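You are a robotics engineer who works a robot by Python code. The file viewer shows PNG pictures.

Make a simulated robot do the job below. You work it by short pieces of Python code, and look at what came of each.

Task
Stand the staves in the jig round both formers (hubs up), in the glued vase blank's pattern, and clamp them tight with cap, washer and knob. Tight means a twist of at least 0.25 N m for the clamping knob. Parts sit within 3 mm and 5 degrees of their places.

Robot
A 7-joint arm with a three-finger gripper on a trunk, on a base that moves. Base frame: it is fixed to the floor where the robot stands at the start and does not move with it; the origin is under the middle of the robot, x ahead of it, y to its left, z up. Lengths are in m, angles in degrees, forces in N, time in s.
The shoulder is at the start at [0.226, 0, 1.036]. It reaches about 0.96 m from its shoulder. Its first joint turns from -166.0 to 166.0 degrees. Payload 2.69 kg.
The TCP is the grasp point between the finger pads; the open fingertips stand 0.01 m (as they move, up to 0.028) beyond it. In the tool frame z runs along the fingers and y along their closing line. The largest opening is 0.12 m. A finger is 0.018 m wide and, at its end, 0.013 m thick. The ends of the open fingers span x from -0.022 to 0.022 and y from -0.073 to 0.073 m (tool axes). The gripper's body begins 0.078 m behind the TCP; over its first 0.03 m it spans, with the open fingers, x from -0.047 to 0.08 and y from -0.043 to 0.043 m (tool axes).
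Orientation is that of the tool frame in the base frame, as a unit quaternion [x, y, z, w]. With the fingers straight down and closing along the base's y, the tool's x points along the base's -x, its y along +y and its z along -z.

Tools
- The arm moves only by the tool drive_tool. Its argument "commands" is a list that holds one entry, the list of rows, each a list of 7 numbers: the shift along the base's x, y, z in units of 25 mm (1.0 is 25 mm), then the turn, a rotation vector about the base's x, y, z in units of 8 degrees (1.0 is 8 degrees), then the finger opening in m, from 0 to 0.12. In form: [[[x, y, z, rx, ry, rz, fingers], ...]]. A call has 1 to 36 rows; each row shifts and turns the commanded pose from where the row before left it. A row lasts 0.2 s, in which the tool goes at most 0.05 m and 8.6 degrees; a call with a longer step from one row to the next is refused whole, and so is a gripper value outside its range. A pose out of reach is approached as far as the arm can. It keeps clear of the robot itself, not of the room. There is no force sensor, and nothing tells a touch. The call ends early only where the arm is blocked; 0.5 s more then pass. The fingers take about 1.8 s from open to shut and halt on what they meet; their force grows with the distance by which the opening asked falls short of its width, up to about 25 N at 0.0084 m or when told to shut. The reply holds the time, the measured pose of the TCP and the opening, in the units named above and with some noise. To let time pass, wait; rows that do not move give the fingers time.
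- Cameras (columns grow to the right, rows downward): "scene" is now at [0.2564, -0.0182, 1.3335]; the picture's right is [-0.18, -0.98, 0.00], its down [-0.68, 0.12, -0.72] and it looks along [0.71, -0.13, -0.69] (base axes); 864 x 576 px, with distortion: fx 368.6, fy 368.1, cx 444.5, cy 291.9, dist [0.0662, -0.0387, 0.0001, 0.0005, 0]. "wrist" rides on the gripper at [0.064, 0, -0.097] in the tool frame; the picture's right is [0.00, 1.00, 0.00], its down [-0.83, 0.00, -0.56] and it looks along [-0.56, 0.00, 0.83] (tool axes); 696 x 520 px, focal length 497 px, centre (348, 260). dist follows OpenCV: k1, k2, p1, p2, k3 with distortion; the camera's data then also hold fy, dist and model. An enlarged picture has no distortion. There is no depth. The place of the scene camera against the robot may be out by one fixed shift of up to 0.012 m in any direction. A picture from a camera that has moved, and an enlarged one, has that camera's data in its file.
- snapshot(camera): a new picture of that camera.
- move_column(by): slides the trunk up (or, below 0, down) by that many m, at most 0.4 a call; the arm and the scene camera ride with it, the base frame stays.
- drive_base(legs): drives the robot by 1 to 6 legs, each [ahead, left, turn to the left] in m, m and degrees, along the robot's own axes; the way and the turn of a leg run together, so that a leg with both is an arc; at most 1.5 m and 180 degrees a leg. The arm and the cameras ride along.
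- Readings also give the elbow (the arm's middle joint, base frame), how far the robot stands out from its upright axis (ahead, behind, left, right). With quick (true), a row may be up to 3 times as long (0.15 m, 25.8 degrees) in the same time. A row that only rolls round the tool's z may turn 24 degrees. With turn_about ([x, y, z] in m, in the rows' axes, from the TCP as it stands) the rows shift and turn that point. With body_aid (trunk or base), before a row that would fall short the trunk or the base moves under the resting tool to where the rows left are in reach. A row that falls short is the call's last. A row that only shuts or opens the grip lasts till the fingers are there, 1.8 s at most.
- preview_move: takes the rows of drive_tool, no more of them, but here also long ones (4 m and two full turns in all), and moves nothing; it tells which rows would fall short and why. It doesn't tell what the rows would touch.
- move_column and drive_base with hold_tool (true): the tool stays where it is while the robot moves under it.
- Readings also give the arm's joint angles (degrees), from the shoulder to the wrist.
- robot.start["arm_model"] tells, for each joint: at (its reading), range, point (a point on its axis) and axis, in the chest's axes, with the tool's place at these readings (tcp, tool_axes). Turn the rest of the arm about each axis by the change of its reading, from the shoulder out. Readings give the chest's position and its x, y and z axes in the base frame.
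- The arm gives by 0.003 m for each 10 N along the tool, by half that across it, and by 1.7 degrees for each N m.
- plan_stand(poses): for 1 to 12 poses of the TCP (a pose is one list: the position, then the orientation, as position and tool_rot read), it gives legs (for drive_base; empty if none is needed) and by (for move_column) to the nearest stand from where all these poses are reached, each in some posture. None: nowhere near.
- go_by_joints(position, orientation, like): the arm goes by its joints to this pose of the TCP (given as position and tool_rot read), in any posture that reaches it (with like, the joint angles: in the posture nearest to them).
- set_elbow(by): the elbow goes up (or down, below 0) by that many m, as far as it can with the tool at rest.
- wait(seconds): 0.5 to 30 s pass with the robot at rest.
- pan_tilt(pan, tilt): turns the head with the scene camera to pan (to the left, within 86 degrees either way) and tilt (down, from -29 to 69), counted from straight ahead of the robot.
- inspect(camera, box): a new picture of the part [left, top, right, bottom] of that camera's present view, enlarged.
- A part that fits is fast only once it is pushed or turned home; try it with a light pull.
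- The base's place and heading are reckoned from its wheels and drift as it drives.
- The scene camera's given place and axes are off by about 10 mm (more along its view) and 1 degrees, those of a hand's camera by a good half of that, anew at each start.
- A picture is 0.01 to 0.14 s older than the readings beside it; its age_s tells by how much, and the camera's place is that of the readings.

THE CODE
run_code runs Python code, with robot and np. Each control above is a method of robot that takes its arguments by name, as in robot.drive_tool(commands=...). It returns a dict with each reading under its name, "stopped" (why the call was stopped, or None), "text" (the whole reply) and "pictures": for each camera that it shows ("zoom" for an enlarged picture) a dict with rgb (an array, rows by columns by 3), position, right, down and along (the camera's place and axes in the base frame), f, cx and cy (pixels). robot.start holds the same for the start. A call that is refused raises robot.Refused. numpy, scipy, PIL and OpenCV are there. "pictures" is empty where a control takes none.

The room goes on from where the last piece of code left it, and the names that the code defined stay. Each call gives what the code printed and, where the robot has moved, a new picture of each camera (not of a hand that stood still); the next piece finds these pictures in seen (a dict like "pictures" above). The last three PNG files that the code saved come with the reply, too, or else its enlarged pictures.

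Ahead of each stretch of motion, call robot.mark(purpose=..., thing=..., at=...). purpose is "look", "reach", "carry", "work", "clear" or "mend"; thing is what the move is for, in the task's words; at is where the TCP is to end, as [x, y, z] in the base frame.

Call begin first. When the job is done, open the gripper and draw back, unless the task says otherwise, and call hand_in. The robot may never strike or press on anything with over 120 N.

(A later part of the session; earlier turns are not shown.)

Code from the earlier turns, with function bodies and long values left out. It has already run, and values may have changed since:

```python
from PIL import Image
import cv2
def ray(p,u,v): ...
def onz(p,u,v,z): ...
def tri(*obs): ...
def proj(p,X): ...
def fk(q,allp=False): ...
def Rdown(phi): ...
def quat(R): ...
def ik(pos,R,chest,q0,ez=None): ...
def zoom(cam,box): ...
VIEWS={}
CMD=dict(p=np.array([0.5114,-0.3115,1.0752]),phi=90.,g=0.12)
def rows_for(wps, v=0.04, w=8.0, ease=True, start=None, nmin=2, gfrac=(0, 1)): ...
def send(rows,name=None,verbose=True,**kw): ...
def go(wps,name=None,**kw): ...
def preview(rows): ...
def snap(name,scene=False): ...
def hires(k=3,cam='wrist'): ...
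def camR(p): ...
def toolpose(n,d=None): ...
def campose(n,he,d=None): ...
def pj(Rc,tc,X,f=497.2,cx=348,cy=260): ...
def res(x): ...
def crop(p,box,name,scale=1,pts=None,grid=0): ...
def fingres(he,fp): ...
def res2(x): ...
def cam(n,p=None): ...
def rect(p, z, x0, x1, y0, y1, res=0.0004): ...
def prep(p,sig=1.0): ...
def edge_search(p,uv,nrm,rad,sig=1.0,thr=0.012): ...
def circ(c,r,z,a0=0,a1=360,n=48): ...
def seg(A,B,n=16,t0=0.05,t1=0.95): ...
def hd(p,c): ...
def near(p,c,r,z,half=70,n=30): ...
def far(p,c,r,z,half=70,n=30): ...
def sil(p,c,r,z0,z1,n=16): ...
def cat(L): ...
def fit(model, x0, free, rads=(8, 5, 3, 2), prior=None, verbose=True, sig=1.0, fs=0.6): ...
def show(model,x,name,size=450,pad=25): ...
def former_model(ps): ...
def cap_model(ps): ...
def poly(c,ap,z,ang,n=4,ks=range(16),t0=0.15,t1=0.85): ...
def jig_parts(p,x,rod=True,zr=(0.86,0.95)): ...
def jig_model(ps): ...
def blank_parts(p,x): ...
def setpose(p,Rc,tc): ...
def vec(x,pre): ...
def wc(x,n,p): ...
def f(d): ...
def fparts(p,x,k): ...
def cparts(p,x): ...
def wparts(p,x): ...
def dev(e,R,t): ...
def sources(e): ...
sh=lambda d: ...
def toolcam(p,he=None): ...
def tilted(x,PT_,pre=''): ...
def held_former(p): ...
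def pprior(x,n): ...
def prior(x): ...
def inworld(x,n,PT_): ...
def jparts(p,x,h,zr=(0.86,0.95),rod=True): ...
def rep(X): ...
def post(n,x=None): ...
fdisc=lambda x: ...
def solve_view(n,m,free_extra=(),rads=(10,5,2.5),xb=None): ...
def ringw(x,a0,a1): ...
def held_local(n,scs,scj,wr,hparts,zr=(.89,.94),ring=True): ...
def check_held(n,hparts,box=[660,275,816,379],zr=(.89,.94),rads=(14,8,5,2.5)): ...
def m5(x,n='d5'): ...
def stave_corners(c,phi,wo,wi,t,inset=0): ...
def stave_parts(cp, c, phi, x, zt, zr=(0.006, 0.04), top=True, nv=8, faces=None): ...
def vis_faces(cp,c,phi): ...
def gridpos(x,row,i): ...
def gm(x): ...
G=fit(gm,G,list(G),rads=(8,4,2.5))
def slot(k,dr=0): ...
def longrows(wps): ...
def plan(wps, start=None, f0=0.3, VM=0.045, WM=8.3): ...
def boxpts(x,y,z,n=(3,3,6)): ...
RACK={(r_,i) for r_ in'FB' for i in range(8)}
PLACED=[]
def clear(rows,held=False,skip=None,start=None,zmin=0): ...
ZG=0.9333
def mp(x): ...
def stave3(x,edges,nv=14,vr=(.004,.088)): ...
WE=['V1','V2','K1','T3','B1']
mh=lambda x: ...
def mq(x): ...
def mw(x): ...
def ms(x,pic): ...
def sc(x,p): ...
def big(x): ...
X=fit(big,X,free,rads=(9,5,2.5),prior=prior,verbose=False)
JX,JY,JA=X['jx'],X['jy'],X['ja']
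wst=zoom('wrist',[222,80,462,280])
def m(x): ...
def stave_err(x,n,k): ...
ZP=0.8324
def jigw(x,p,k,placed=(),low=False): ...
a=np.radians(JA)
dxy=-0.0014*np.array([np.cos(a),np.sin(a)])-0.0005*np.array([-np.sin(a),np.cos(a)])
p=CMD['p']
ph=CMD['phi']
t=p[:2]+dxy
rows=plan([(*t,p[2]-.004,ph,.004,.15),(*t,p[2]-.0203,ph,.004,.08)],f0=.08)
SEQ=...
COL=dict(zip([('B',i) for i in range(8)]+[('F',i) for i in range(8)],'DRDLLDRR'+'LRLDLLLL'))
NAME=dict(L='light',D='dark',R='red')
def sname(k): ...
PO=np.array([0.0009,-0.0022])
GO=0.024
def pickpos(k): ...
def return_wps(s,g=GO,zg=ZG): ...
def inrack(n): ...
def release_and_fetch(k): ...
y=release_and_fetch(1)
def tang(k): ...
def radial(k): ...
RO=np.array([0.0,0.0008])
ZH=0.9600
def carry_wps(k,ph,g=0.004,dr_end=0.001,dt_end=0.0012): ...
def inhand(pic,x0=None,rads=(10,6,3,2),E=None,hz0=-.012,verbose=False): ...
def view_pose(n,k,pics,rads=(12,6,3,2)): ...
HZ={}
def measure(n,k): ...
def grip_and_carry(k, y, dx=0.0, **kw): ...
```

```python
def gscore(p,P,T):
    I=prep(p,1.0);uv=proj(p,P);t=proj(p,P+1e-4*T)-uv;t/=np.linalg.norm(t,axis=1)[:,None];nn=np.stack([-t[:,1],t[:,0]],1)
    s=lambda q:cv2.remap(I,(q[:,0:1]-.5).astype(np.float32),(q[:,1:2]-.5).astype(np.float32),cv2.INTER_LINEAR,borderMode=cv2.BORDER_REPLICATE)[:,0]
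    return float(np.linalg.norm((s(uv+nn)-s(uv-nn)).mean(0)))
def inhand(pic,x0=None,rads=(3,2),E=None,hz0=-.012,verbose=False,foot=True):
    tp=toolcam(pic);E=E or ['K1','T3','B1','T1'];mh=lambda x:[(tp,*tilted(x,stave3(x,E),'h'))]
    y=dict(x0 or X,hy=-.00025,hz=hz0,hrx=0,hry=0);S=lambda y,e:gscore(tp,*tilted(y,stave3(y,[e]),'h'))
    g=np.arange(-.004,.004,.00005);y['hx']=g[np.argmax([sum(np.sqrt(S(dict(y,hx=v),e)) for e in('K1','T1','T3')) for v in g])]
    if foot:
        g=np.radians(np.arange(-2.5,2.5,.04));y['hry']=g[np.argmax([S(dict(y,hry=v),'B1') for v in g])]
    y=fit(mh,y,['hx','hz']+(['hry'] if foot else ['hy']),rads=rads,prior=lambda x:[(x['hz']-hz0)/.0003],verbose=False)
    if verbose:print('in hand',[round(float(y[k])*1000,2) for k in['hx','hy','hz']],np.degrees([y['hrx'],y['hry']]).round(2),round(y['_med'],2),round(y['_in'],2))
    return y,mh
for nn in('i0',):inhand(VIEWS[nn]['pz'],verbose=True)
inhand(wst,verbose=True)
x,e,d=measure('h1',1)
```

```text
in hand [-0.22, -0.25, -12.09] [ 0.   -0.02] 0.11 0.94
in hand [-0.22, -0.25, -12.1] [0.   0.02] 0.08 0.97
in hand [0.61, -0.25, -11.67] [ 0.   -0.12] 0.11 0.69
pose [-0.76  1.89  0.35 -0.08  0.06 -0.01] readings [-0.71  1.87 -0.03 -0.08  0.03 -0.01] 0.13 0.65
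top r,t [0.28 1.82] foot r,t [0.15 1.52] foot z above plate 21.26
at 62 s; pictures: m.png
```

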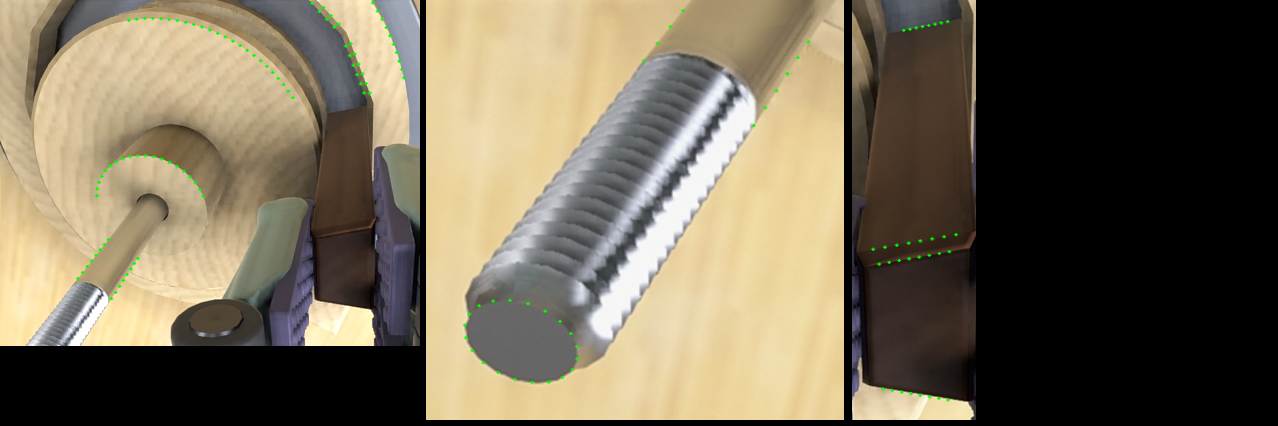

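```python
def insert(k,x,e,d,lam=0.4,tt=0.0,rr=0.0):
    n='h%d'%k;dv=vec(x,n+'_')
    c=-(d[0]*0.4+d[1]*0.6)+lam*(dv[:2]-[-0.0002,0.0009])+tang(k)*tt+radial(k)*rr
    assert np.linalg.norm(c)<0.006
    dz=e[1,2]-ZP+0.0002;assert 0.017<dz<0.026
    p=CMD['p'];ph=CMD['phi'];t=p[:2]+c
    rows=plan([(*t,p[2]-.005,ph,.004,.15),(*t,p[2]-dz,ph,.004,.08)],f0=.08)
    r=send(rows,'i%d'%k);assert r['stopped'] is None
    return measure('i%d'%k,k)
x,e,d=insert(1,x,e,d)
```

```text
i1 t 63.4 cmd [ 0.7812 -0.395   0.9385] 14.6 err mm [-0.2  2.5  0.8] rot [-0.02  0.16 -0.09] fk [-0.8  1.4  0.6] w 0.0139 q [0.4, 100.6, 79.0, 97.0, 77.9, 99.3, 155.8] stop None
in hand [0.58, -0.25, -11.58] [ 0.   -0.11] 0.13 0.75
pose [-0.44  1.66  0.83 -0.08  0.1  -0.  ] readings [-0.49  1.47  0.63 -0.08  0.1  -0.  ] 0.14 0.61
top r,t [0.2  0.36] foot r,t [0.01 0.09] foot z above plate 0.37
at 63 s; pictures: scene, wrist, m.png
```

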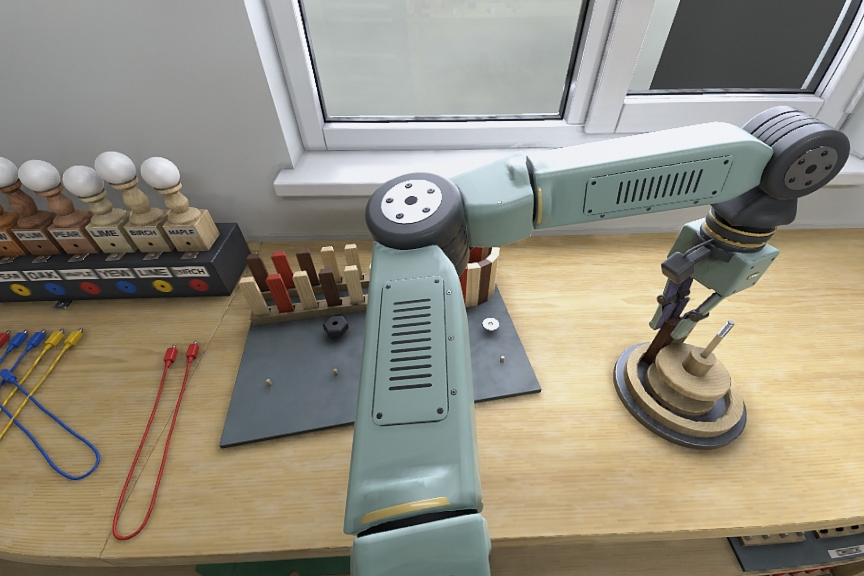

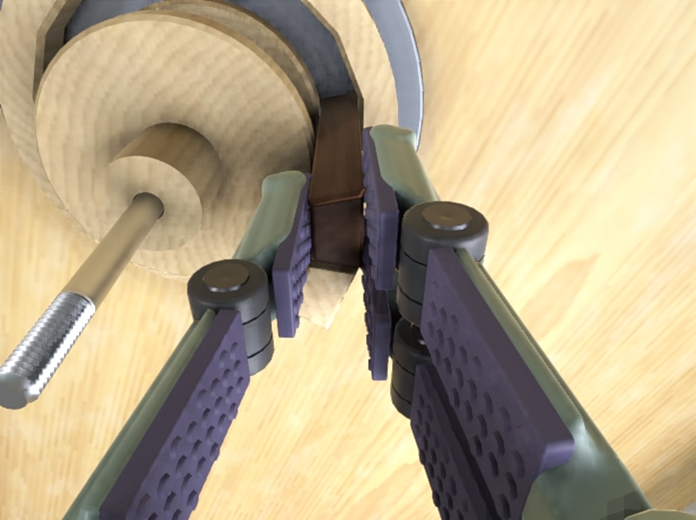

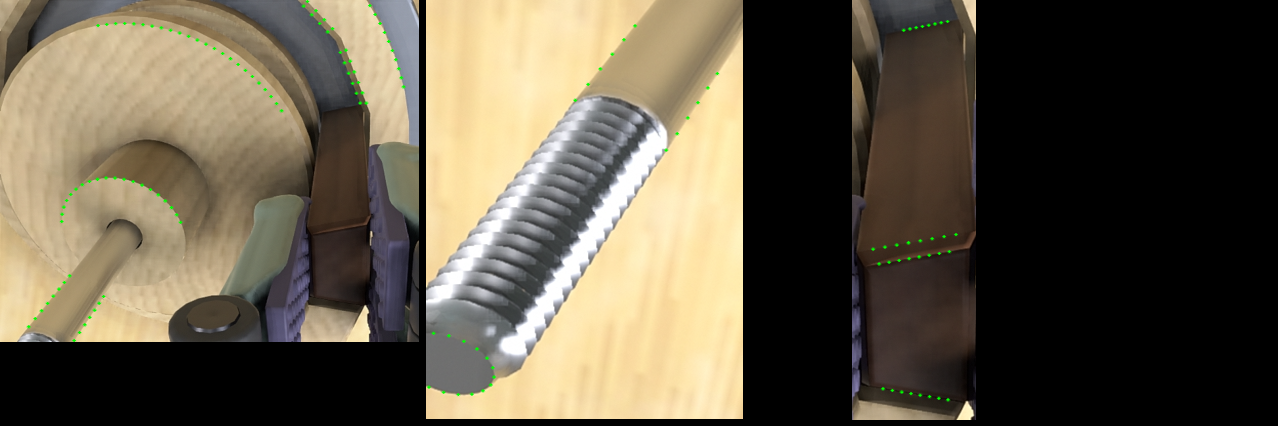

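```python
def inrack(n):
    snap(n);pz=zoom('wrist',[222,120,462,300]);VIEWS[n]['pz']=pz;tp=toolcam(pz)
    hz0=0.9224-(CMD['p'][2]+post(n)[2])
    mh=lambda x:[(tp,*tilted(x,stave3(x,['K0','K2','K1','T3','T1']),'h'))]
    y=dict(X,hx=0,hy=0,hz=hz0,hrx=0,hry=0);S=lambda y,e:np.sqrt(gscore(tp,*tilted(y,stave3(y,[e]),'h')))
    g=np.arange(-.004,.004,.00006)
    for it in range(2):
        y['hy']=g[np.argmax([sum(S(dict(y,hy=v),e) for e in('K0','K2')) for v in g])]
        y['hx']=g[np.argmax([sum(S(dict(y,hx=v),e) for e in('K1','T1','T3')) for v in g])]
    y=fit(mh,y,['hx','hy','hz'],rads=(3,2),prior=lambda x:[(x['hz']-hz0)/.0004],verbose=False)
    print('stave top in hand mm',[round(float(y[k])*1000,2) for k in['hx','hy','hz']],round(y['_in'],2),'hz0',round(hz0*1000,2),'readings',sh(post(n)));show(mh,y,'k.png',260,pad=60)
    y['hz']=(y['hz']+hz0)/2
    return y
def cycle(k):
    y=release_and_fetch(k);assert abs(y['hx'])<.003 and abs(y['hy'])<.003 and y['_in']>.4
    x,e,d=grip_and_carry(k,y);assert np.abs(e[:,:2]).max()<.0045 and abs(x['hry'])<.02 and x['_in']>.45
    return insert(k,x,e,d)
x,e,d=cycle(2)
```

```text
26 {'rod': (14.8, 0), 'blank': (44.7, 25), 'cap': (51.2, 25), 'former': (30.8, 0), 'hub': (14.1, 0), 'rack': (10.0, 24), 'ring': (4.1, 0)}
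p2 t 69.9 cmd [ 0.9911 -0.0204  0.9333] 180.0 err mm [-1.5  0.5  1.6] rot [0. 0. 0.] fk [-1.5  1.   1.6] w 0.0242 q [-45.5, 109.0, 88.7, 91.2, 71.0, 90.8, 43.8] stop None
stave top in hand mm [0.91, 2.02, -12.61] 0.55 hz0 -12.55 readings [-0.81  0.75  1.65  0.   -0.02  0.03]
g2_ t 70.6 cmd [ 0.9897 -0.0198  0.9333] 180.0 err mm [-1.4  0.7  1.3] rot [0. 0. 0.] fk [-2.   1.2  0.5] w 0.014 q [-45.8, 109.0, 88.7, 91.7, 71.0, 90.7, 43.6] stop None
24 {'rod': (14.8, 23), 'blank': (26.0, 8), 'cap': (50.6, 1), 'former': (1.3, 23), 'hub': (27.6, 23), 'rack': (8.6, 0), 'ring': (0.0, 22)}
h2 t 75.9 cmd [ 0.7716 -0.3749  0.96  ] 37.1 err mm [-1.   1.   2.4] rot [-0.15 -0.05 -0.11] fk [0.1 1.2 1.6] w 0.014 q [-2.7, 103.6, 77.5, 100.2, 74.2, 99.4, 132.4] stop None
in hand [1.16, -0.25, -12.47] [0.   0.22] 0.15 0.69
pose [ 0.02  1.37  1.58 -0.16  0.05  0.  ] readings [ 0.01  0.94  1.45 -0.14  0.02  0.01] 0.14 0.65
top r,t [1.08 0.45] foot r,t [0.85 0.66] foot z above plate 21.69
i2 t 77.1 cmd [ 0.7713 -0.3758  0.9381] 37.1 err mm [-0.9  2.4  1.1] rot [-0.1   0.05 -0.11] fk [-1.3  1.8  0.9] w 0.014 q [-2.9, 102.0, 79.3, 101.8, 75.9, 97.7, 131.9] stop None
in hand [1.11, -0.25, -12.34] [0.   0.19] 0.3 0.62
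pose [-0.61  1.69  1.25 -0.11  0.08 -0.1 ] readings [-0.88  1.67  0.64 -0.09  0.03 -0.1 ] 0.15 0.64
top r,t [0.01 0.68] foot r,t [-0.2   0.93] foot z above plate -0.4
at 77 s; pictures: scene, wrist, k.png, m.png
```

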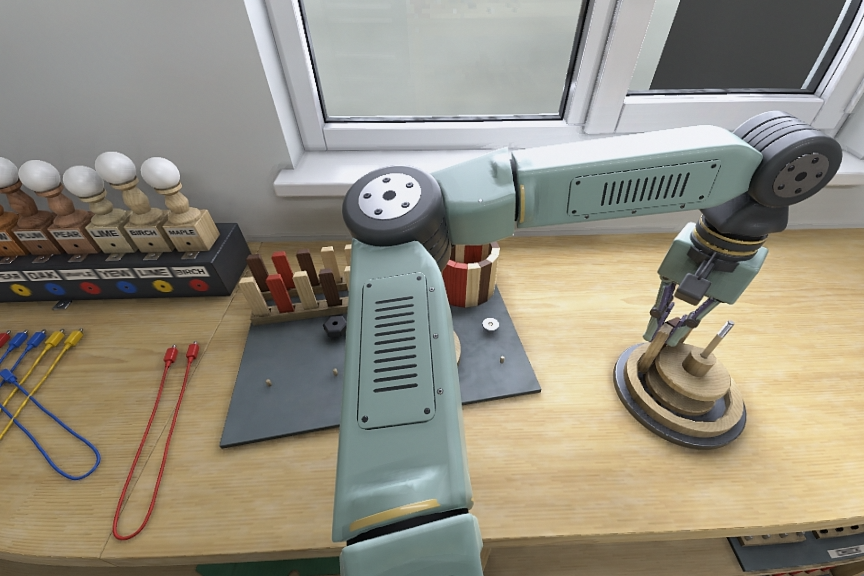

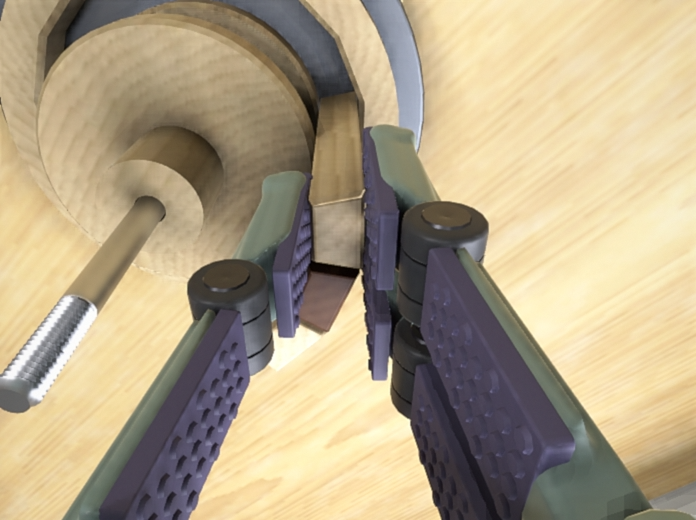

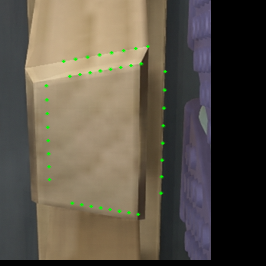

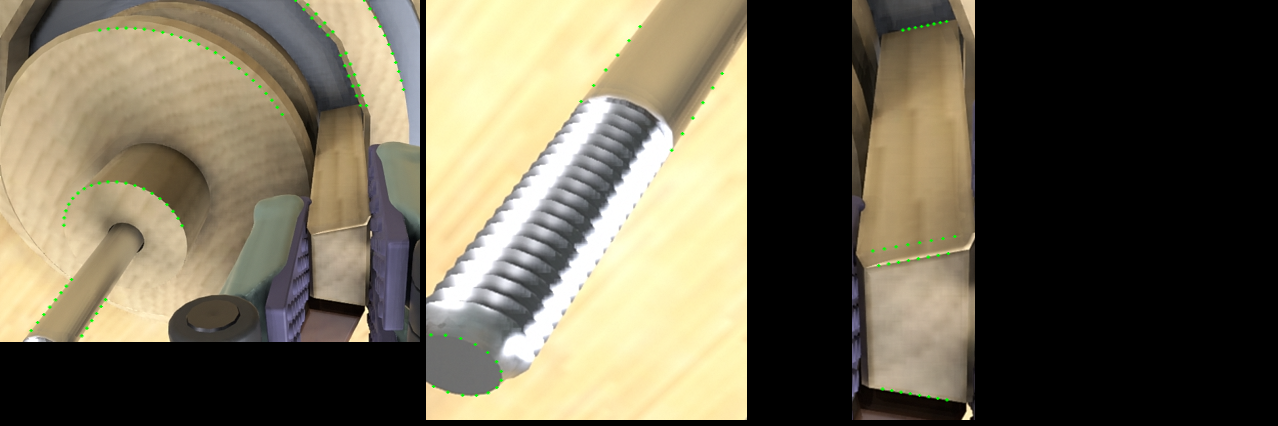

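```python
PO=np.array([0.0009,-0.0015])
def inrack(n):
    snap(n);pz=zoom('wrist',[222,120,462,300]);VIEWS[n]['pz']=pz;tp=toolcam(pz)
    hz0=0.9224-(CMD['p'][2]+post(n)[2])
    mh=lambda x:[(tp,*tilted(x,stave3(x,['K0','K2','T0','T2','K1','T3','T1']),'h'))]
    y=dict(X,hx=0,hy=0,hz=hz0,hrx=0,hry=0);S=lambda y,e:np.log(0.01+gscore(tp,*tilted(y,stave3(y,[e]),'h')))
    g=np.arange(-.003,.003,.00006)
    for it in range(2):
        y['hy']=g[np.argmax([sum(S(dict(y,hy=v),e) for e in('K0','K2','T0','T2'))-(v/.002)**2 for v in g])]
        y['hx']=g[np.argmax([sum(S(dict(y,hx=v),e) for e in('K1','T1','T3')) for v in g])]
    y=fit(mh,y,['hx','hy','hz'],rads=(3,2),prior=lambda x:[(x['hz']-hz0)/.0004],verbose=False)
    print('stave top in hand mm',[round(float(y[k])*1000,2) for k in['hx','hy','hz']],round(y['_in'],2),'hz0',round(hz0*1000,2),'readings',sh(post(n)));show(mh,y,'k.png',260,pad=60)
    y['hz']=(y['hz']+hz0)/2
    return y
def cycle(k,tt=-0.0002):
    y=release_and_fetch(k);assert abs(y['hx'])<.003 and abs(y['hy'])<.003 and y['_in']>.35
    x,e,d=grip_and_carry(k,y);assert np.abs(e[:,:2]).max()<.0045 and abs(x['hry'])<.02 and x['_in']>.45
    return insert(k,x,e,d,lam=0.2,tt=tt)
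x,e,d=cycle(3)
```

```text
23 {'rod': (14.1, 0), 'blank': (63.2, 14), 'cap': (53.4, 22), 'former': (30.4, 0), 'hub': (13.3, 0), 'rack': (9.4, 22), 'ring': (4.9, 0)}
p3 t 83.0 cmd [0.9909 0.0213 0.9333] 180.0 err mm [-1.1  1.1  0. ] rot [-0.08  0.24 -0.16] fk [-2.5  1.7 -0.2] w 0.0241 q [-50.0, 108.4, 88.4, 91.2, 71.3, 91.3, 48.5] stop None
stave top in hand mm [-0.07, -0.39, -10.87] 0.62 hz0 -10.86 readings [-1.5   1.19 -0.04 -0.09  0.24 -0.2 ]
g3_ t 83.7 cmd [0.9909 0.0213 0.9333] 180.0 err mm [-1.1  1.1  0. ] rot [-0.08  0.24 -0.16] fk [-2.1  1.6 -0.2] w 0.0143 q [-50.0, 108.4, 88.4, 91.2, 71.3, 91.2, 48.5] stop None
21 {'rod': (14.6, 20), 'blank': (41.6, 8), 'cap': (57.1, 1), 'former': (1.1, 20), 'hub': (27.4, 20), 'rack': (8.7, 0), 'ring': (0.0, 19)}
h3 t 88.4 cmd [ 0.7554 -0.3612  0.96  ] 59.6 err mm [-0.2  1.7  1.5] rot [ 0.14  0.08 -0.27] fk [-0.7  1.7  1. ] w 0.0139 q [-5.3, 106.7, 78.7, 104.7, 70.9, 96.3, 108.2] stop None
in hand [-0.17, -0.25, -11.04] [0.   0.02] 0.11 0.75
pose [-0.85  1.55  0.84  0.02  0.03 -0.11] readings [-0.14  1.62  0.91  0.05  0.02 -0.1 ] 0.12 0.72
top r,t [0.97 2.49] foot r,t [0.98 2.59] foot z above plate 22.4
i3 t 89.6 cmd [ 0.7572 -0.3633  0.9374] 59.6 err mm [-1.   0.6  0.8] rot [ 0.03  0.11 -0.02] fk [-1.   1.4  0.8] w 0.0139 q [-5.1, 105.1, 80.8, 105.6, 72.9, 94.6, 107.9] stop None
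in hand [-0.29, -0.25, -10.74] [ 0.   -0.02] 0.06 0.81
pose [-0.65  1.57  0.85  0.04  0.1  -0.03] readings [-0.66  1.22  0.47  0.06  0.04 -0.03] 0.12 0.6
top r,t [ 0.15 -0.11] foot r,t [0.13 0.03] foot z above plate 0.1
at 90 s; pictures: scene, wrist, k.png, m.png
```

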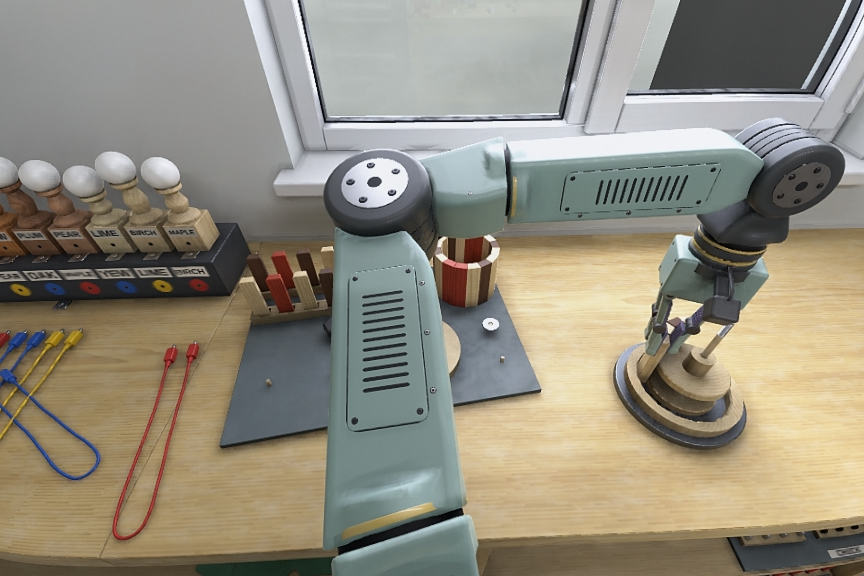

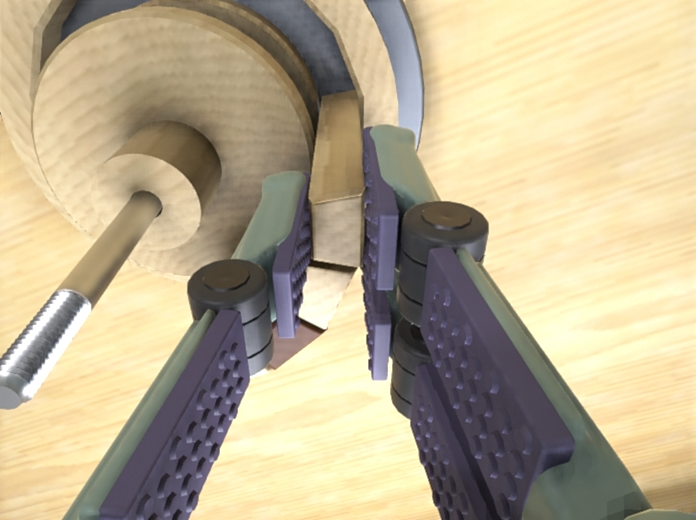

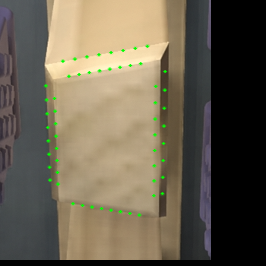

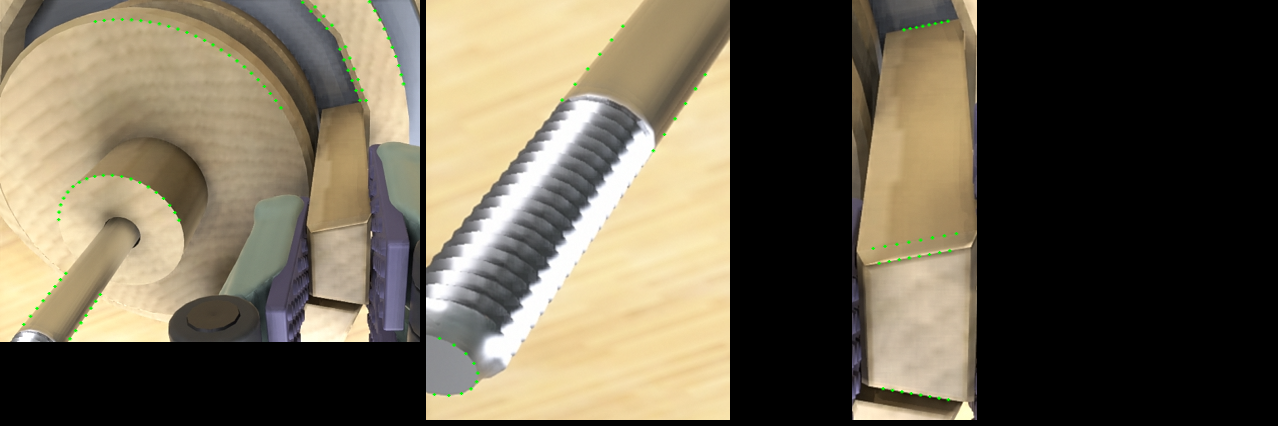

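```python
RO=np.array([-0.0004,0.0013]);DSS=np.array([-0.0005,0.0014])
def insert(k,x,e,d,lam=0.4,tt=0.0,rr=0.0):
    n='h%d'%k;dv=vec(x,n+'_')
    c=-(d[0]*0.4+d[1]*0.6)+lam*(dv[:2]-DSS)+tang(k)*tt+radial(k)*rr
    assert np.linalg.norm(c)<0.007
    dz=e[1,2]-ZP+0.0002;assert 0.017<dz<0.026
    p=CMD['p'];ph=CMD['phi'];t=p[:2]+c
    rows=plan([(*t,p[2]-.005,ph,.004,.15),(*t,p[2]-dz,ph,.004,.08)],f0=.08)
    r=send(rows,'i%d'%k);assert r['stopped'] is None
    return measure('i%d'%k,k)
def cycle(k,tt=-0.0001):
    y=release_and_fetch(k);assert abs(y['hx'])<.003 and abs(y['hy'])<.003 and y['_in']>.35
    x,e,d=grip_and_carry(k,y);assert np.abs(e[:,:2]).max()<.0045 and abs(x['hry'])<.02 and x['_in']>.45
    return insert(k,x,e,d,lam=0.5,tt=tt)
x,e,d=cycle(4)
```

```text
21 {'rod': (13.8, 0), 'blank': (74.5, 11), 'cap': (88.3, 20), 'former': (29.5, 0), 'hub': (12.8, 0), 'rack': (7.1, 20), 'ring': (4.5, 0)}
p4 t 95.0 cmd [0.9905 0.1032 0.9333] 180.0 err mm [-1.5  1.2  0.9] rot [ 0.08 -0.24 -0.24] fk [-0.9  1.6  0.1] w 0.0242 q [-57.4, 106.3, 86.9, 89.4, 73.8, 93.0, 57.4] stop None
stave top in hand mm [0.23, 0.1, -11.04] 0.62 hz0 -11.22 readings [-1.05  0.86  0.32  0.04 -0.19 -0.28]
g4_ t 95.7 cmd [0.9905 0.1032 0.9333] 180.0 err mm [-1.5  1.2  0.9] rot [ 0.08 -0.24 -0.24] fk [-1.   2.3 -0.5] w 0.0146 q [-57.4, 106.3, 87.0, 89.4, 73.9, 93.0, 57.3] stop None
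20 {'rod': (14.1, 19), 'blank': (74.5, 8), 'cap': (77.3, 6), 'former': (0.6, 19), 'hub': (27.1, 19), 'rack': (5.7, 0), 'ring': (0.0, 17)}
h4 t 100.0 cmd [ 0.7356 -0.3552  0.96  ] 82.1 err mm [-0.7  0.5  0. ] rot [ 0.12  0.11 -0.16] fk [0.  0.9 1.5] w 0.0138 q [-6.0, 109.0, 79.2, 107.9, 68.5, 94.0, 83.5] stop None
in hand [0.52, -0.25, -11.46] [0.   0.19] 0.38 0.69
pose [-0.18  0.55  1.53  0.12  0.04 -0.13] readings [-0.4   0.25  0.97  0.09  0.05 -0.14] 0.14 0.68
top r,t [0.06 0.38] foot r,t [0.25 0.8 ] foot z above plate 22.65
i4 t 101.2 cmd [ 0.7365 -0.3559  0.9371] 82.1 err mm [-3.2 -0.3  2.2] rot [ 0.12  0.11 -0.16] fk [-1.   0.3  1.3] w 0.0138 q [-5.8, 107.5, 81.4, 109.2, 70.6, 92.2, 82.8] stop None
in hand [0.45, -0.25, -11.26] [0.   0.17] 0.12 0.75
pose [-1.39 -0.34  1.62  0.11  0.01 -0.09] readings [-1.78 -0.24  1.38  0.14  0.01 -0.1 ] 0.14 0.46
top r,t [-1.56  0.57] foot r,t [-1.38  0.9 ] foot z above plate 0.1
at 101 s; pictures: scene, wrist, k.png, m.png
```

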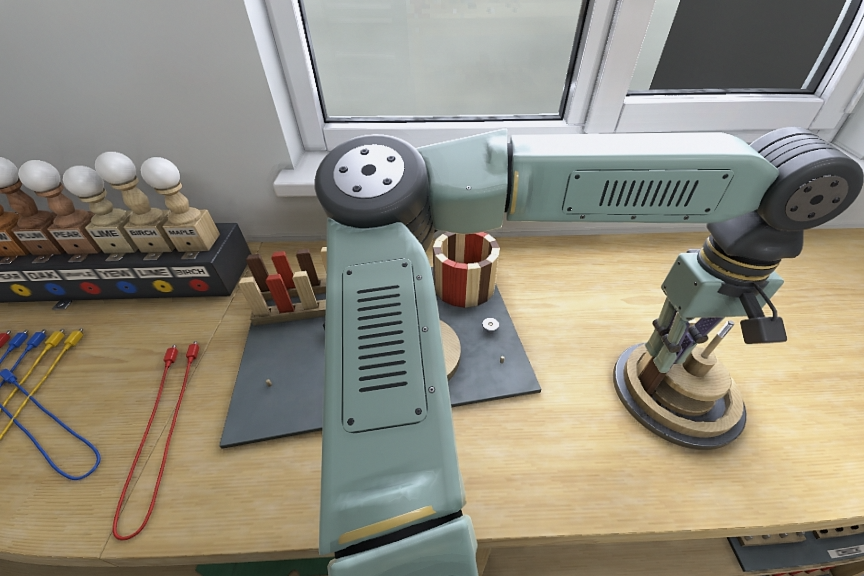

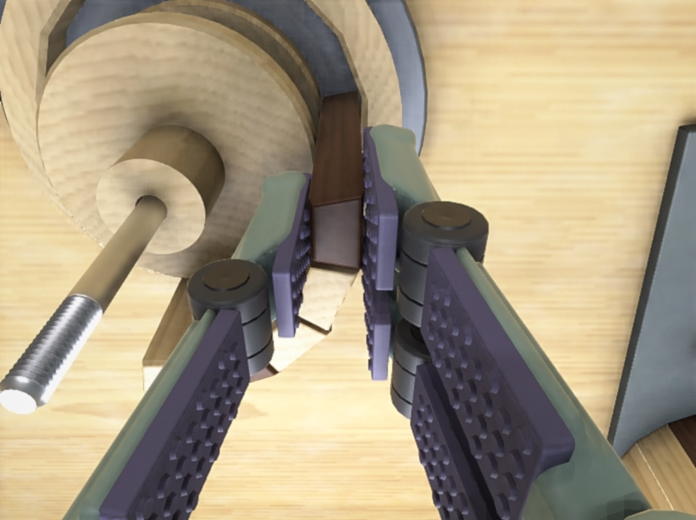

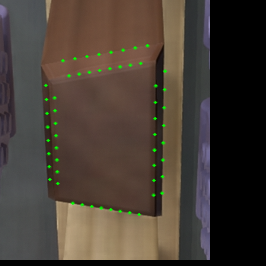

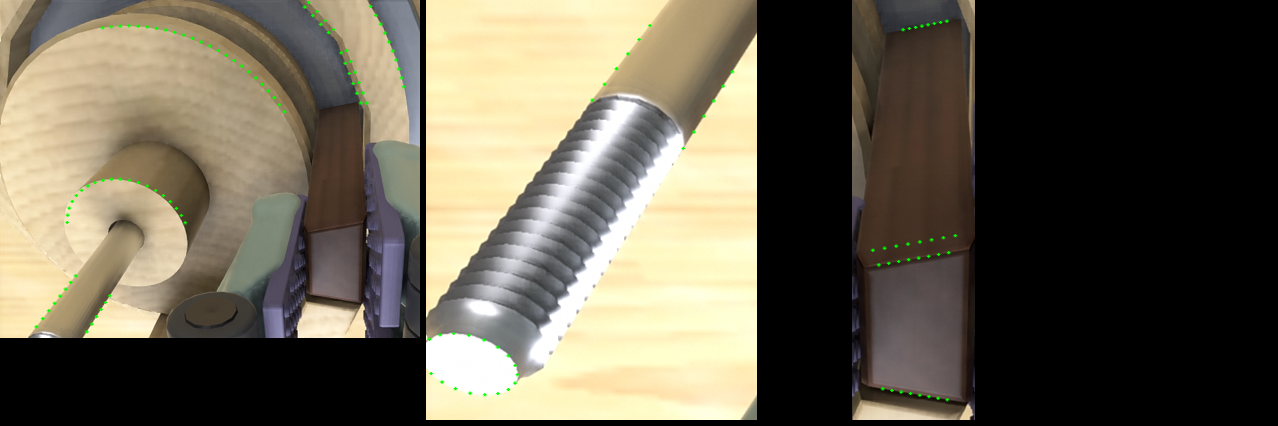

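```python
def nudge(k,d,gain=0.7):
    c=-(d[0]+d[1])/2*gain;assert np.linalg.norm(c)<0.003
    send([[c[0]/.025,c[1]/.025,0,0,0,0,0.004]],'n%d'%k)
    return measure('n%d'%k,k)
x,e,d=nudge(4,d)
```

```text
n4 t 101.8 cmd [ 0.7372 -0.3549  0.9371] 82.1 err mm [-1.1 -0.8  1.6] rot [-0.22  0.13 -0.16] fk [-1.7 -0.2  1.8] w 0.0138 q [-6.1, 107.4, 81.2, 109.4, 70.6, 92.0, 83.0] stop None
in hand [0.46, -0.25, -11.25] [0.   0.19] 0.13 0.72
pose [-1.63 -0.64  1.75 -0.18  0.1  -0.19] readings [-1.59 -0.77  1.39 -0.18  0.1  -0.19] 0.14 0.47
top r,t [-0.93  0.26] foot r,t [-1.25  0.7 ] foot z above plate 0.23
at 102 s; pictures: scene, wrist, m.png
```

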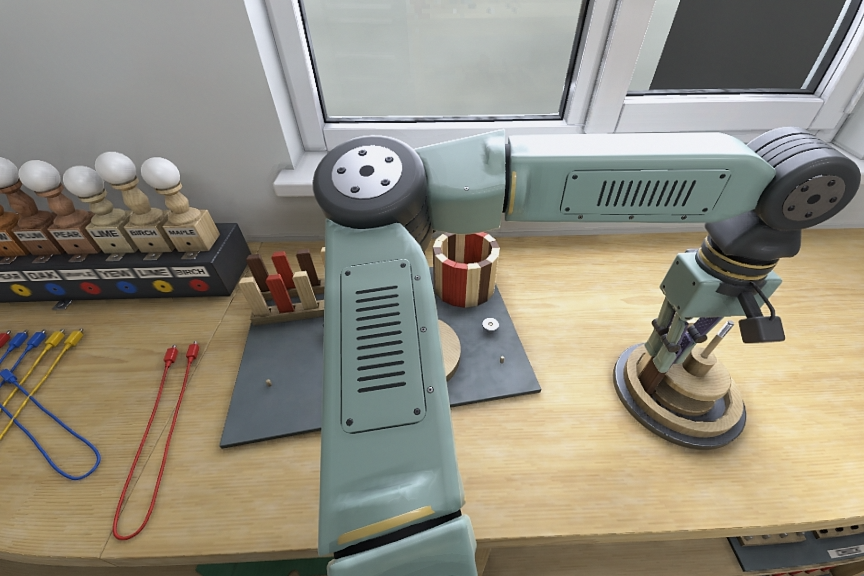

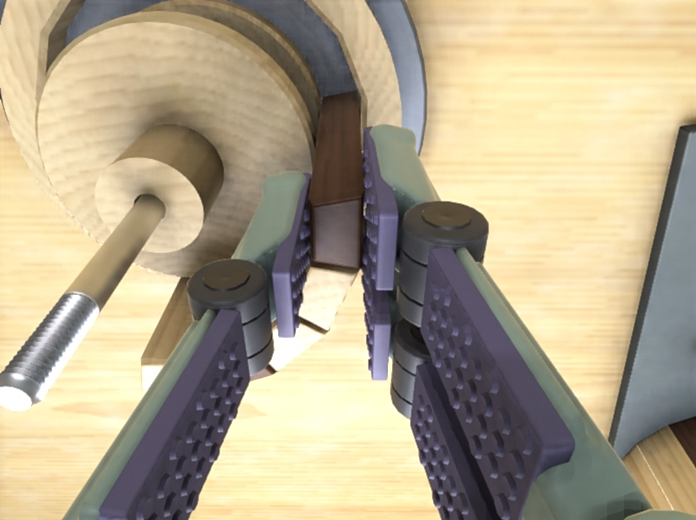

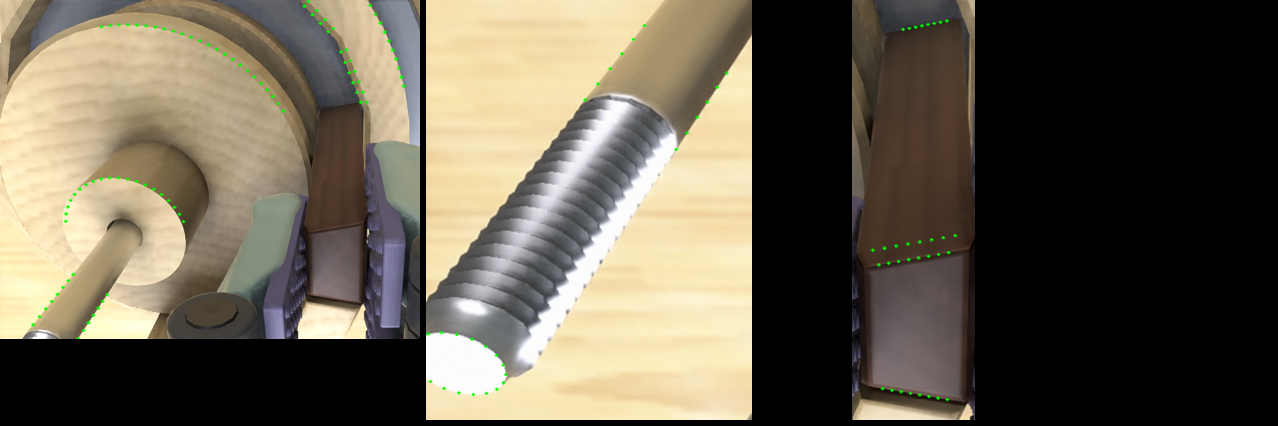

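```python
def insert(k,x,e,d,lam=0.4,tt=0.0,rr=0.0):
    n='h%d'%k;dv=vec(x,n+'_')
    c=-(d[0]*0.4+d[1]*0.6)+lam*(dv[:2]-DSS)+tang(k)*tt+radial(k)*rr
    assert np.linalg.norm(c)<0.007
    dz=e[1,2]-ZP-0.0004;assert 0.017<dz<0.026
    p=CMD['p'];ph=CMD['phi'];t=p[:2]+c
    rows=plan([(*t,p[2]-.005,ph,.004,.15),(*t,p[2]-dz,ph,.004,.08)],f0=.08)
    r=send(rows,'i%d'%k);assert r['stopped'] is None
    return measure('i%d'%k,k)
def ring_check(pics=None,name='ring.png',ks=None,zt=0.9274):
    if pics is None: pics=[sc(X,zoom('scene',[635,300,779,408]))]
    out={};ms=[]
    for k in (ks or PLACED):
        def m(y,k=k):
            c=slot(k)+radial(k)*y['r']+tang(k)*y['t'];T=stave_corners(c,JA+22.5*k+y['a'],X['wo'],X['wi'],X['st'],X['sch']);K=stave_corners(c,JA+22.5*k+y['a'],X['wo'],X['wi'],X['st'])
            o=[]
            for p in pics:
                f=vis_faces(p['position'],slot(k),JA+22.5*k)
                o.append((p,*cat([seg([*T[i],zt],[*T[(i+1)%4],zt],8,.15,.85) for i in range(4)]+[seg([*K[i],zt-X['sh']],[*K[(i+1)%4],zt-X['sh']],8,.15,.85) for i in (0,2) if f[i]])))
            return o
        def score(y):
            s=0
            for p,P,T in m(y):
                for j in range(0,len(P),8): s+=np.log(.015+gscore(p,P[j:j+8],T[j:j+8]))
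            return s-(y['r']/.002)**2-(y['t']/.002)**2
        g=[dict(r=a,t=b,a=0.) for a in np.arange(-.002,.0021,.0003) for b in np.arange(-.002,.0021,.0003)]
        y=g[int(np.argmax([score(v) for v in g]))]
        y=fit(m,y,['r','t'],rads=(1.5,1.5),verbose=False);out[k]=(round(y['r']*1000,1),round(y['t']*1000,1),round(y['_in'],1));ms.append(m(y))
    print('ring tops (r,t mm):',{k:tuple(map(float,v)) for k,v in out.items()})
    show(lambda _:[(p,*cat([(mm[i][1],mm[i][2]) for mm in ms])) for i,p in enumerate(pics)],None,name,800,pad=70);return out
y=release_and_fetch(5);o=ring_check()
```

```text
18 {'rod': (14.5, 0), 'blank': (73.0, 10), 'cap': (65.8, 17), 'former': (29.4, 0), 'hub': (13.6, 0), 'rack': (28.2, 17), 'ring': (4.3, 0)}
p5 t 106.4 cmd [0.9907 0.0622 0.9333] 180.0 err mm [-1.5  0.8  0.5] rot [ 0.08  0.08 -0.32] fk [-0.8  1.6 -0. ] w 0.0245 q [-53.7, 106.5, 87.0, 90.6, 73.4, 92.9, 52.5] stop None
stave top in hand mm [0.55, -0.3, -10.55] 0.59 hz0 -10.25 readings [-0.94  0.44 -0.65  0.1   0.11 -0.26]
ring tops (r,t mm): {0: (-0.8, 0.1, 0.6), 1: (0.0, -0.5, 0.5), 2: (0.2, -0.8, 0.5), 3: (-0.9, -0.1, 0.5), 4: (-1.4, 0.6, 0.6)}
at 106 s; pictures: scene, wrist, k.png, ring.png
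```

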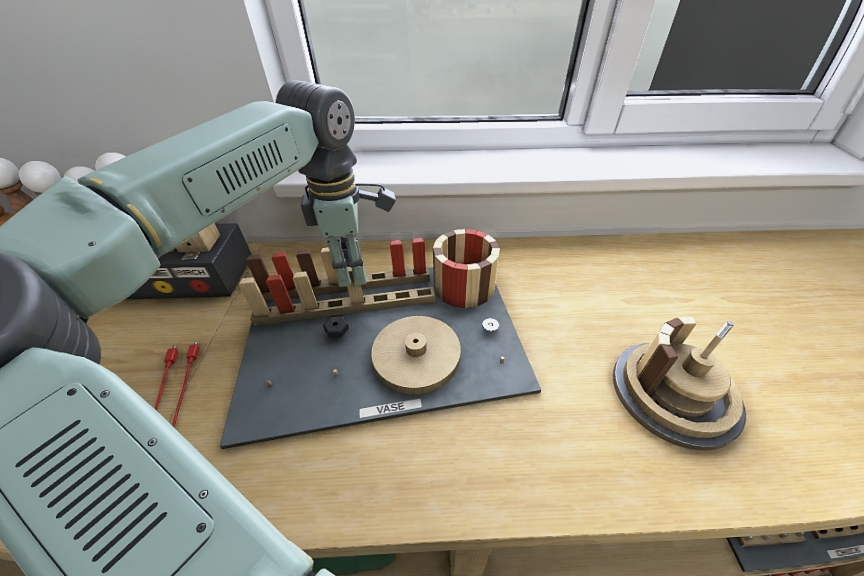

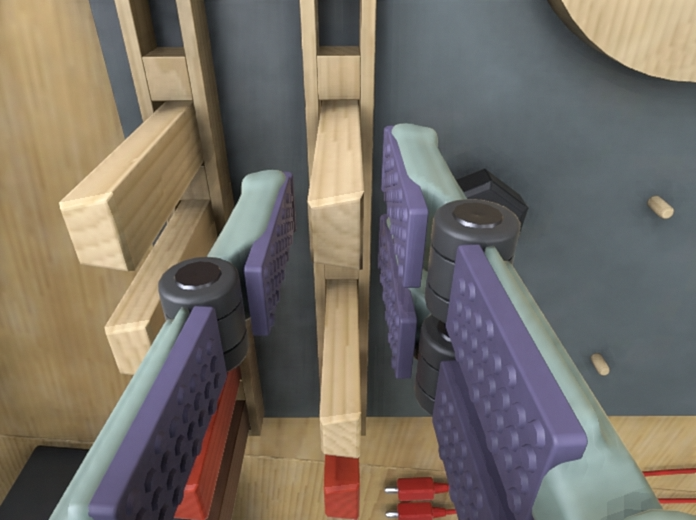

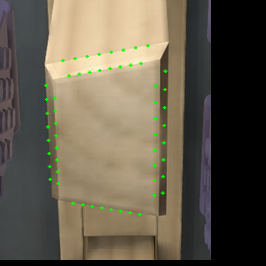

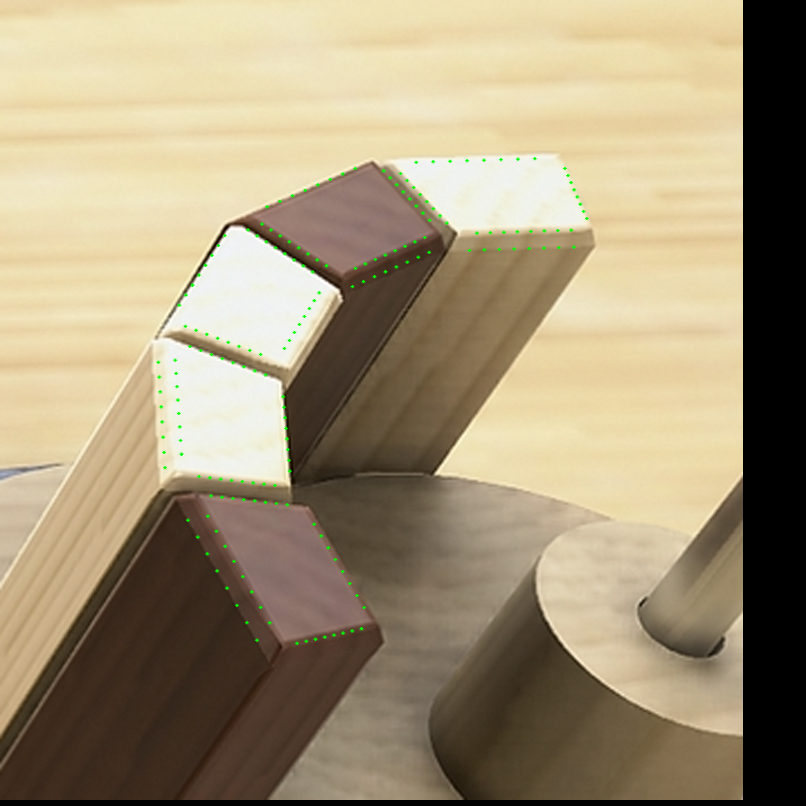

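```python
x,e,d=grip_and_carry(5,y);assert np.abs(e[:,:2]).max()<.0045 and abs(x['hry'])<.02 and x['_in']>.45
x,e,d=insert(5,x,e,d,lam=0.3,tt=0.0002,rr=0.0001)
```

```text
g5_ t 107.4 cmd [0.9907 0.0622 0.9333] 180.0 err mm [-1.6  0.9  0.5] rot [ 0.08  0.08 -0.32] fk [-0.8  1.6 -0. ] w 0.0141 q [-53.7, 106.5, 87.0, 90.6, 73.4, 92.9, 52.5] stop None
19 {'rod': (14.0, 18), 'blank': (69.4, 6), 'cap': (71.9, 0), 'former': (0.5, 18), 'hub': (27.0, 18), 'rack': (31.5, 0), 'ring': (0.0, 17)}
h5 t 111.6 cmd [ 0.7145 -0.3569  0.96  ] 104.6 err mm [-2.   0.5 -0.2] rot [ 0.37 -0.18 -0.04] fk [-1.5  0.9  0.8] w 0.0141 q [-5.0, 109.3, 78.6, 110.5, 68.0, 93.7, 57.2] stop None
in hand [0.49, -0.25, -10.62] [0.   0.13] 0.11 0.88
pose [-2.25  0.34 -0.04  0.25 -0.16 -0.05] readings [-2.19  1.1  -0.14  0.25 -0.16 -0.05] 0.18 0.47
top r,t [0.33 2.7 ] foot r,t [0.66 2.56] foot z above plate 21.93
i5 t 113.0 cmd [ 0.7164 -0.357   0.9385] 104.6 err mm [-1.3  1.1  0.3] rot [ 0.37 -0.18 -0.04] fk [-0.2  0.7  1.9] w 0.0141 q [-5.1, 107.9, 80.6, 111.5, 70.1, 92.1, 57.1] stop None
in hand [0.43, -0.25, -10.49] [0.  0.1] 0.07 1.0
pose [-1.08  0.93  0.88  0.24 -0.2  -0.03] readings [-1.01  0.88  0.79  0.22 -0.2  -0.03] 0.13 0.45
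top r,t [-0.   -0.35] foot r,t [ 0.3  -0.61] foot z above plate 1.46
at 113 s; pictures: scene, wrist, m.png
```

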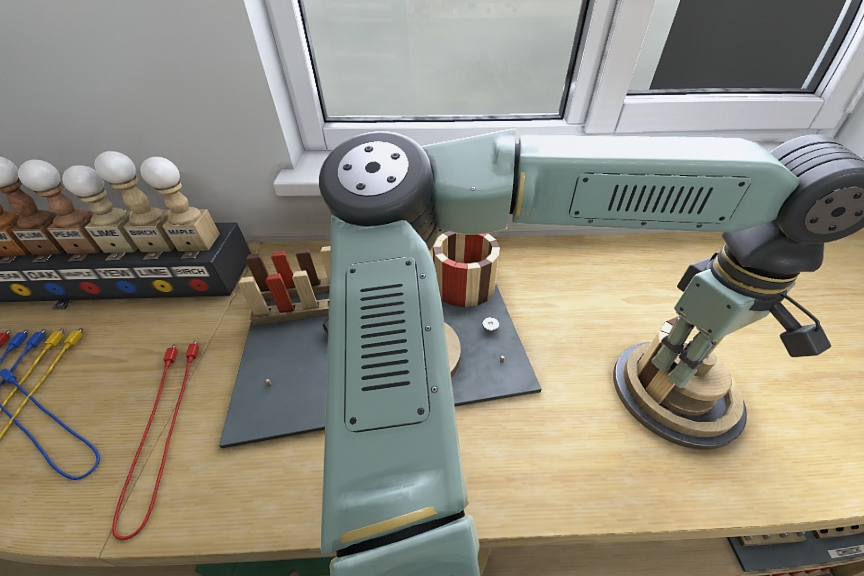

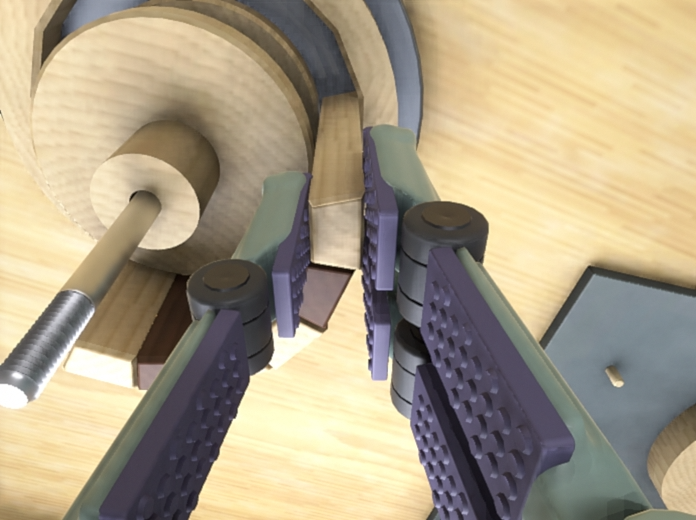

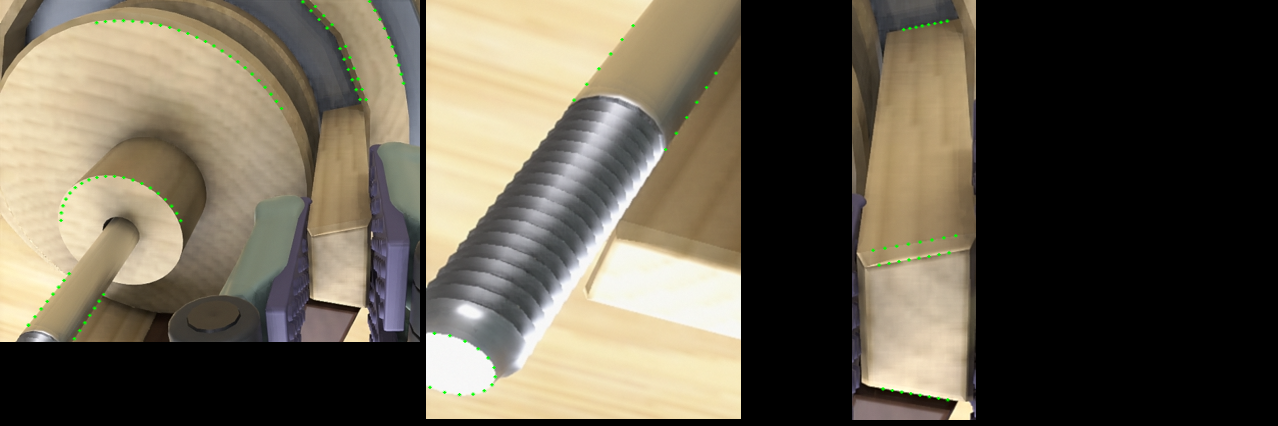

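```python
def view_pose(n,k,pics,rads=(12,6,3,2)):
    x=dict(X);d=post(n);x.update({n+'_%d'%i:d[i] for i in range(6)})
    def mw(x):
        p=wc(x,n,pics[0]);p2=wc(x,n,pics[1]);c=(x['jx'],x['jy'])
        return [(p,*jigw(x,p,k,PLACED)),(p2,*cat([circ(c,x['rtr'],x['rtz'],n=20),sil(p2,c,x['jrr'],.945,.957,6)]))]
    return fit(mw,x,[n+'_%d'%i for i in range(6)]+['qx','qy'],rads=rads,prior=lambda y:np.r_[pprior(y,n),(y['qx']-JX)/.0003,(y['qy']-JY)/.0003]*.6,verbose=False),mw
def insert(k,x,e,d,lam=0.4,tt=0.0,rr=0.0):
    n='h%d'%k;dv=vec(x,n+'_')
    c=-(d[0]*0.4+d[1]*0.6)+lam*(dv[:2]-DSS)+tang(k)*tt+radial(k)*rr
    assert np.linalg.norm(c)<0.007
    dz=e[1,2]-ZP-0.0003+0.7*(0.001-dv[2]);assert 0.017<dz<0.026
    p=CMD['p'];ph=CMD['phi'];t=p[:2]+c
    rows=plan([(*t,p[2]-.005,ph,.004,.15),(*t,p[2]-dz,ph,.004,.08)],f0=.08)
    r=send(rows,'i%d'%k);assert r['stopped'] is None
    return measure('i%d'%k,k)
def let_go(k,e,d):
    rows=[[0,0,0,0,0,0,GO]];hz=e[1,2]-ZP
    assert hz<0.003
    if hz>0.0008: c=-(d[0]+d[1])/2*0.5;rows=[[c[0]/.025,c[1]/.025,-(hz-.0002)/.025,0,0,0,.004]]+rows
    robot.mark(purpose='clear',thing=sname(k),at=[float(CMD['p'][0]),float(CMD['p'][1]),0.99])
    send(rows,'o%d'%k,verbose=False);snap('o%d'%k)
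    if k not in PLACED:PLACED.append(k)
def release_and_fetch(k,e,d,dy=0.0,g=GO):
    let_go(k-1,e,d)
    s=pickpos(SEQ[k])+[0,dy];rows=plan(return_wps(s,g),f0=.2);c=clear(rows,skip=SEQ[k]);print(len(rows),c)
    assert c['rod'][0]>6 and c['blank'][0]>1 and c['rack'][0]>4
    robot.mark(purpose='reach',thing=sname(k),at=[*map(float,s),ZG])
    r=send(rows,'p%d'%k);assert r['stopped'] is None
    return inrack('p%d'%k)
def cycle(k,e,d,tt=0.0001):
    y=release_and_fetch(k,e,d);assert abs(y['hx'])<.003 and abs(y['hy'])<.003 and y['_in']>.35
    VIEWS['p%d'%k]['ring']=sc(X,zoom('scene',[635,300,779,408]))
    x,e,d=grip_and_carry(k,y);assert np.abs(e[:,:2]).max()<.0045 and abs(x['hry'])<.02 and x['_in']>.4
    return insert(k,x,e,d,lam=0.5,tt=tt)
x,e,d=cycle(6,e,d)
Image.fromarray(VIEWS['p6']['ring']['rgb']).save('ring.png')
```

```text
17 {'rod': (13.3, 0), 'blank': (41.0, 15), 'cap': (103.0, 16), 'former': (29.4, 0), 'hub': (12.4, 0), 'rack': (7.1, 16), 'ring': (4.1, 0)}
p6 t 117.6 cmd [ 1.0528 -0.0197  0.9333] 180.0 err mm [0.7 0.9 1. ] rot [ 0.24  0.24 -0.08] fk [-0.3  1.4  1.3] w 0.0243 q [-36.8, 104.0, 87.5, 74.9, 77.1, 96.1, 51.0] stop None
stave top in hand mm [0.33, 0.29, -11.13] 0.64 hz0 -11.36 readings [-0.4   0.63  0.46  0.15  0.11 -0.1 ]
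g6_ t 118.3 cmd [ 1.0528 -0.0197  0.9333] 180.0 err mm [0.7 0.9 0.9] rot [ 0.24  0.24 -0.08] fk [-0.2  1.4  1.2] w 0.0138 q [-36.8, 104.0, 87.5, 74.9, 77.1, 96.1, 50.9] stop None
19 {'rod': (14.1, 18), 'blank': (22.3, 5), 'cap': (87.8, 6), 'former': (0.6, 18), 'hub': (27.1, 18), 'rack': (5.7, 0), 'ring': (0.0, 17)}
h6 t 122.6 cmd [ 0.6957 -0.3666  0.96  ] 127.1 err mm [-2.   0.1  1.4] rot [-0.18  0.18 -0.05] fk [0.8 1.2 0.5] w 0.0138 q [-2.7, 108.4, 77.9, 110.9, 68.5, 94.0, 31.7] stop None
in hand [0.56, -0.25, -11.35] [0.   0.19] 0.09 0.91
pose [-0.63 -0.02  0.5  -0.16  0.11  0.04] readings [-0.66  0.12  0.39 -0.18  0.07  0.04] 0.22 0.68
top r,t [-0.18  1.66] foot r,t [-0.28  2.28] foot z above plate 21.73
i6 t 123.8 cmd [ 0.697  -0.3659  0.9382] 127.1 err mm [-0.5 -0.4  1.4] rot [-0.18  0.18 -0.05] fk [0.4 1.2 0.2] w 0.0138 q [-2.9, 106.9, 80.0, 112.3, 70.5, 92.3, 31.5] stop None
in hand [0.44, -0.25, -11.09] [0.   0.13] 0.14 0.81
pose [ 0.12  0.26  0.43 -0.11  0.16 -0.02] readings [-0.33  0.27  0.46 -0.14  0.13 -0.03] 0.22 0.63
top r,t [-0.68 -0.44] foot r,t [-0.67  0.09] foot z above plate 0.15
at 124 s; pictures: scene, wrist, k.png, m.png, ring.png
```

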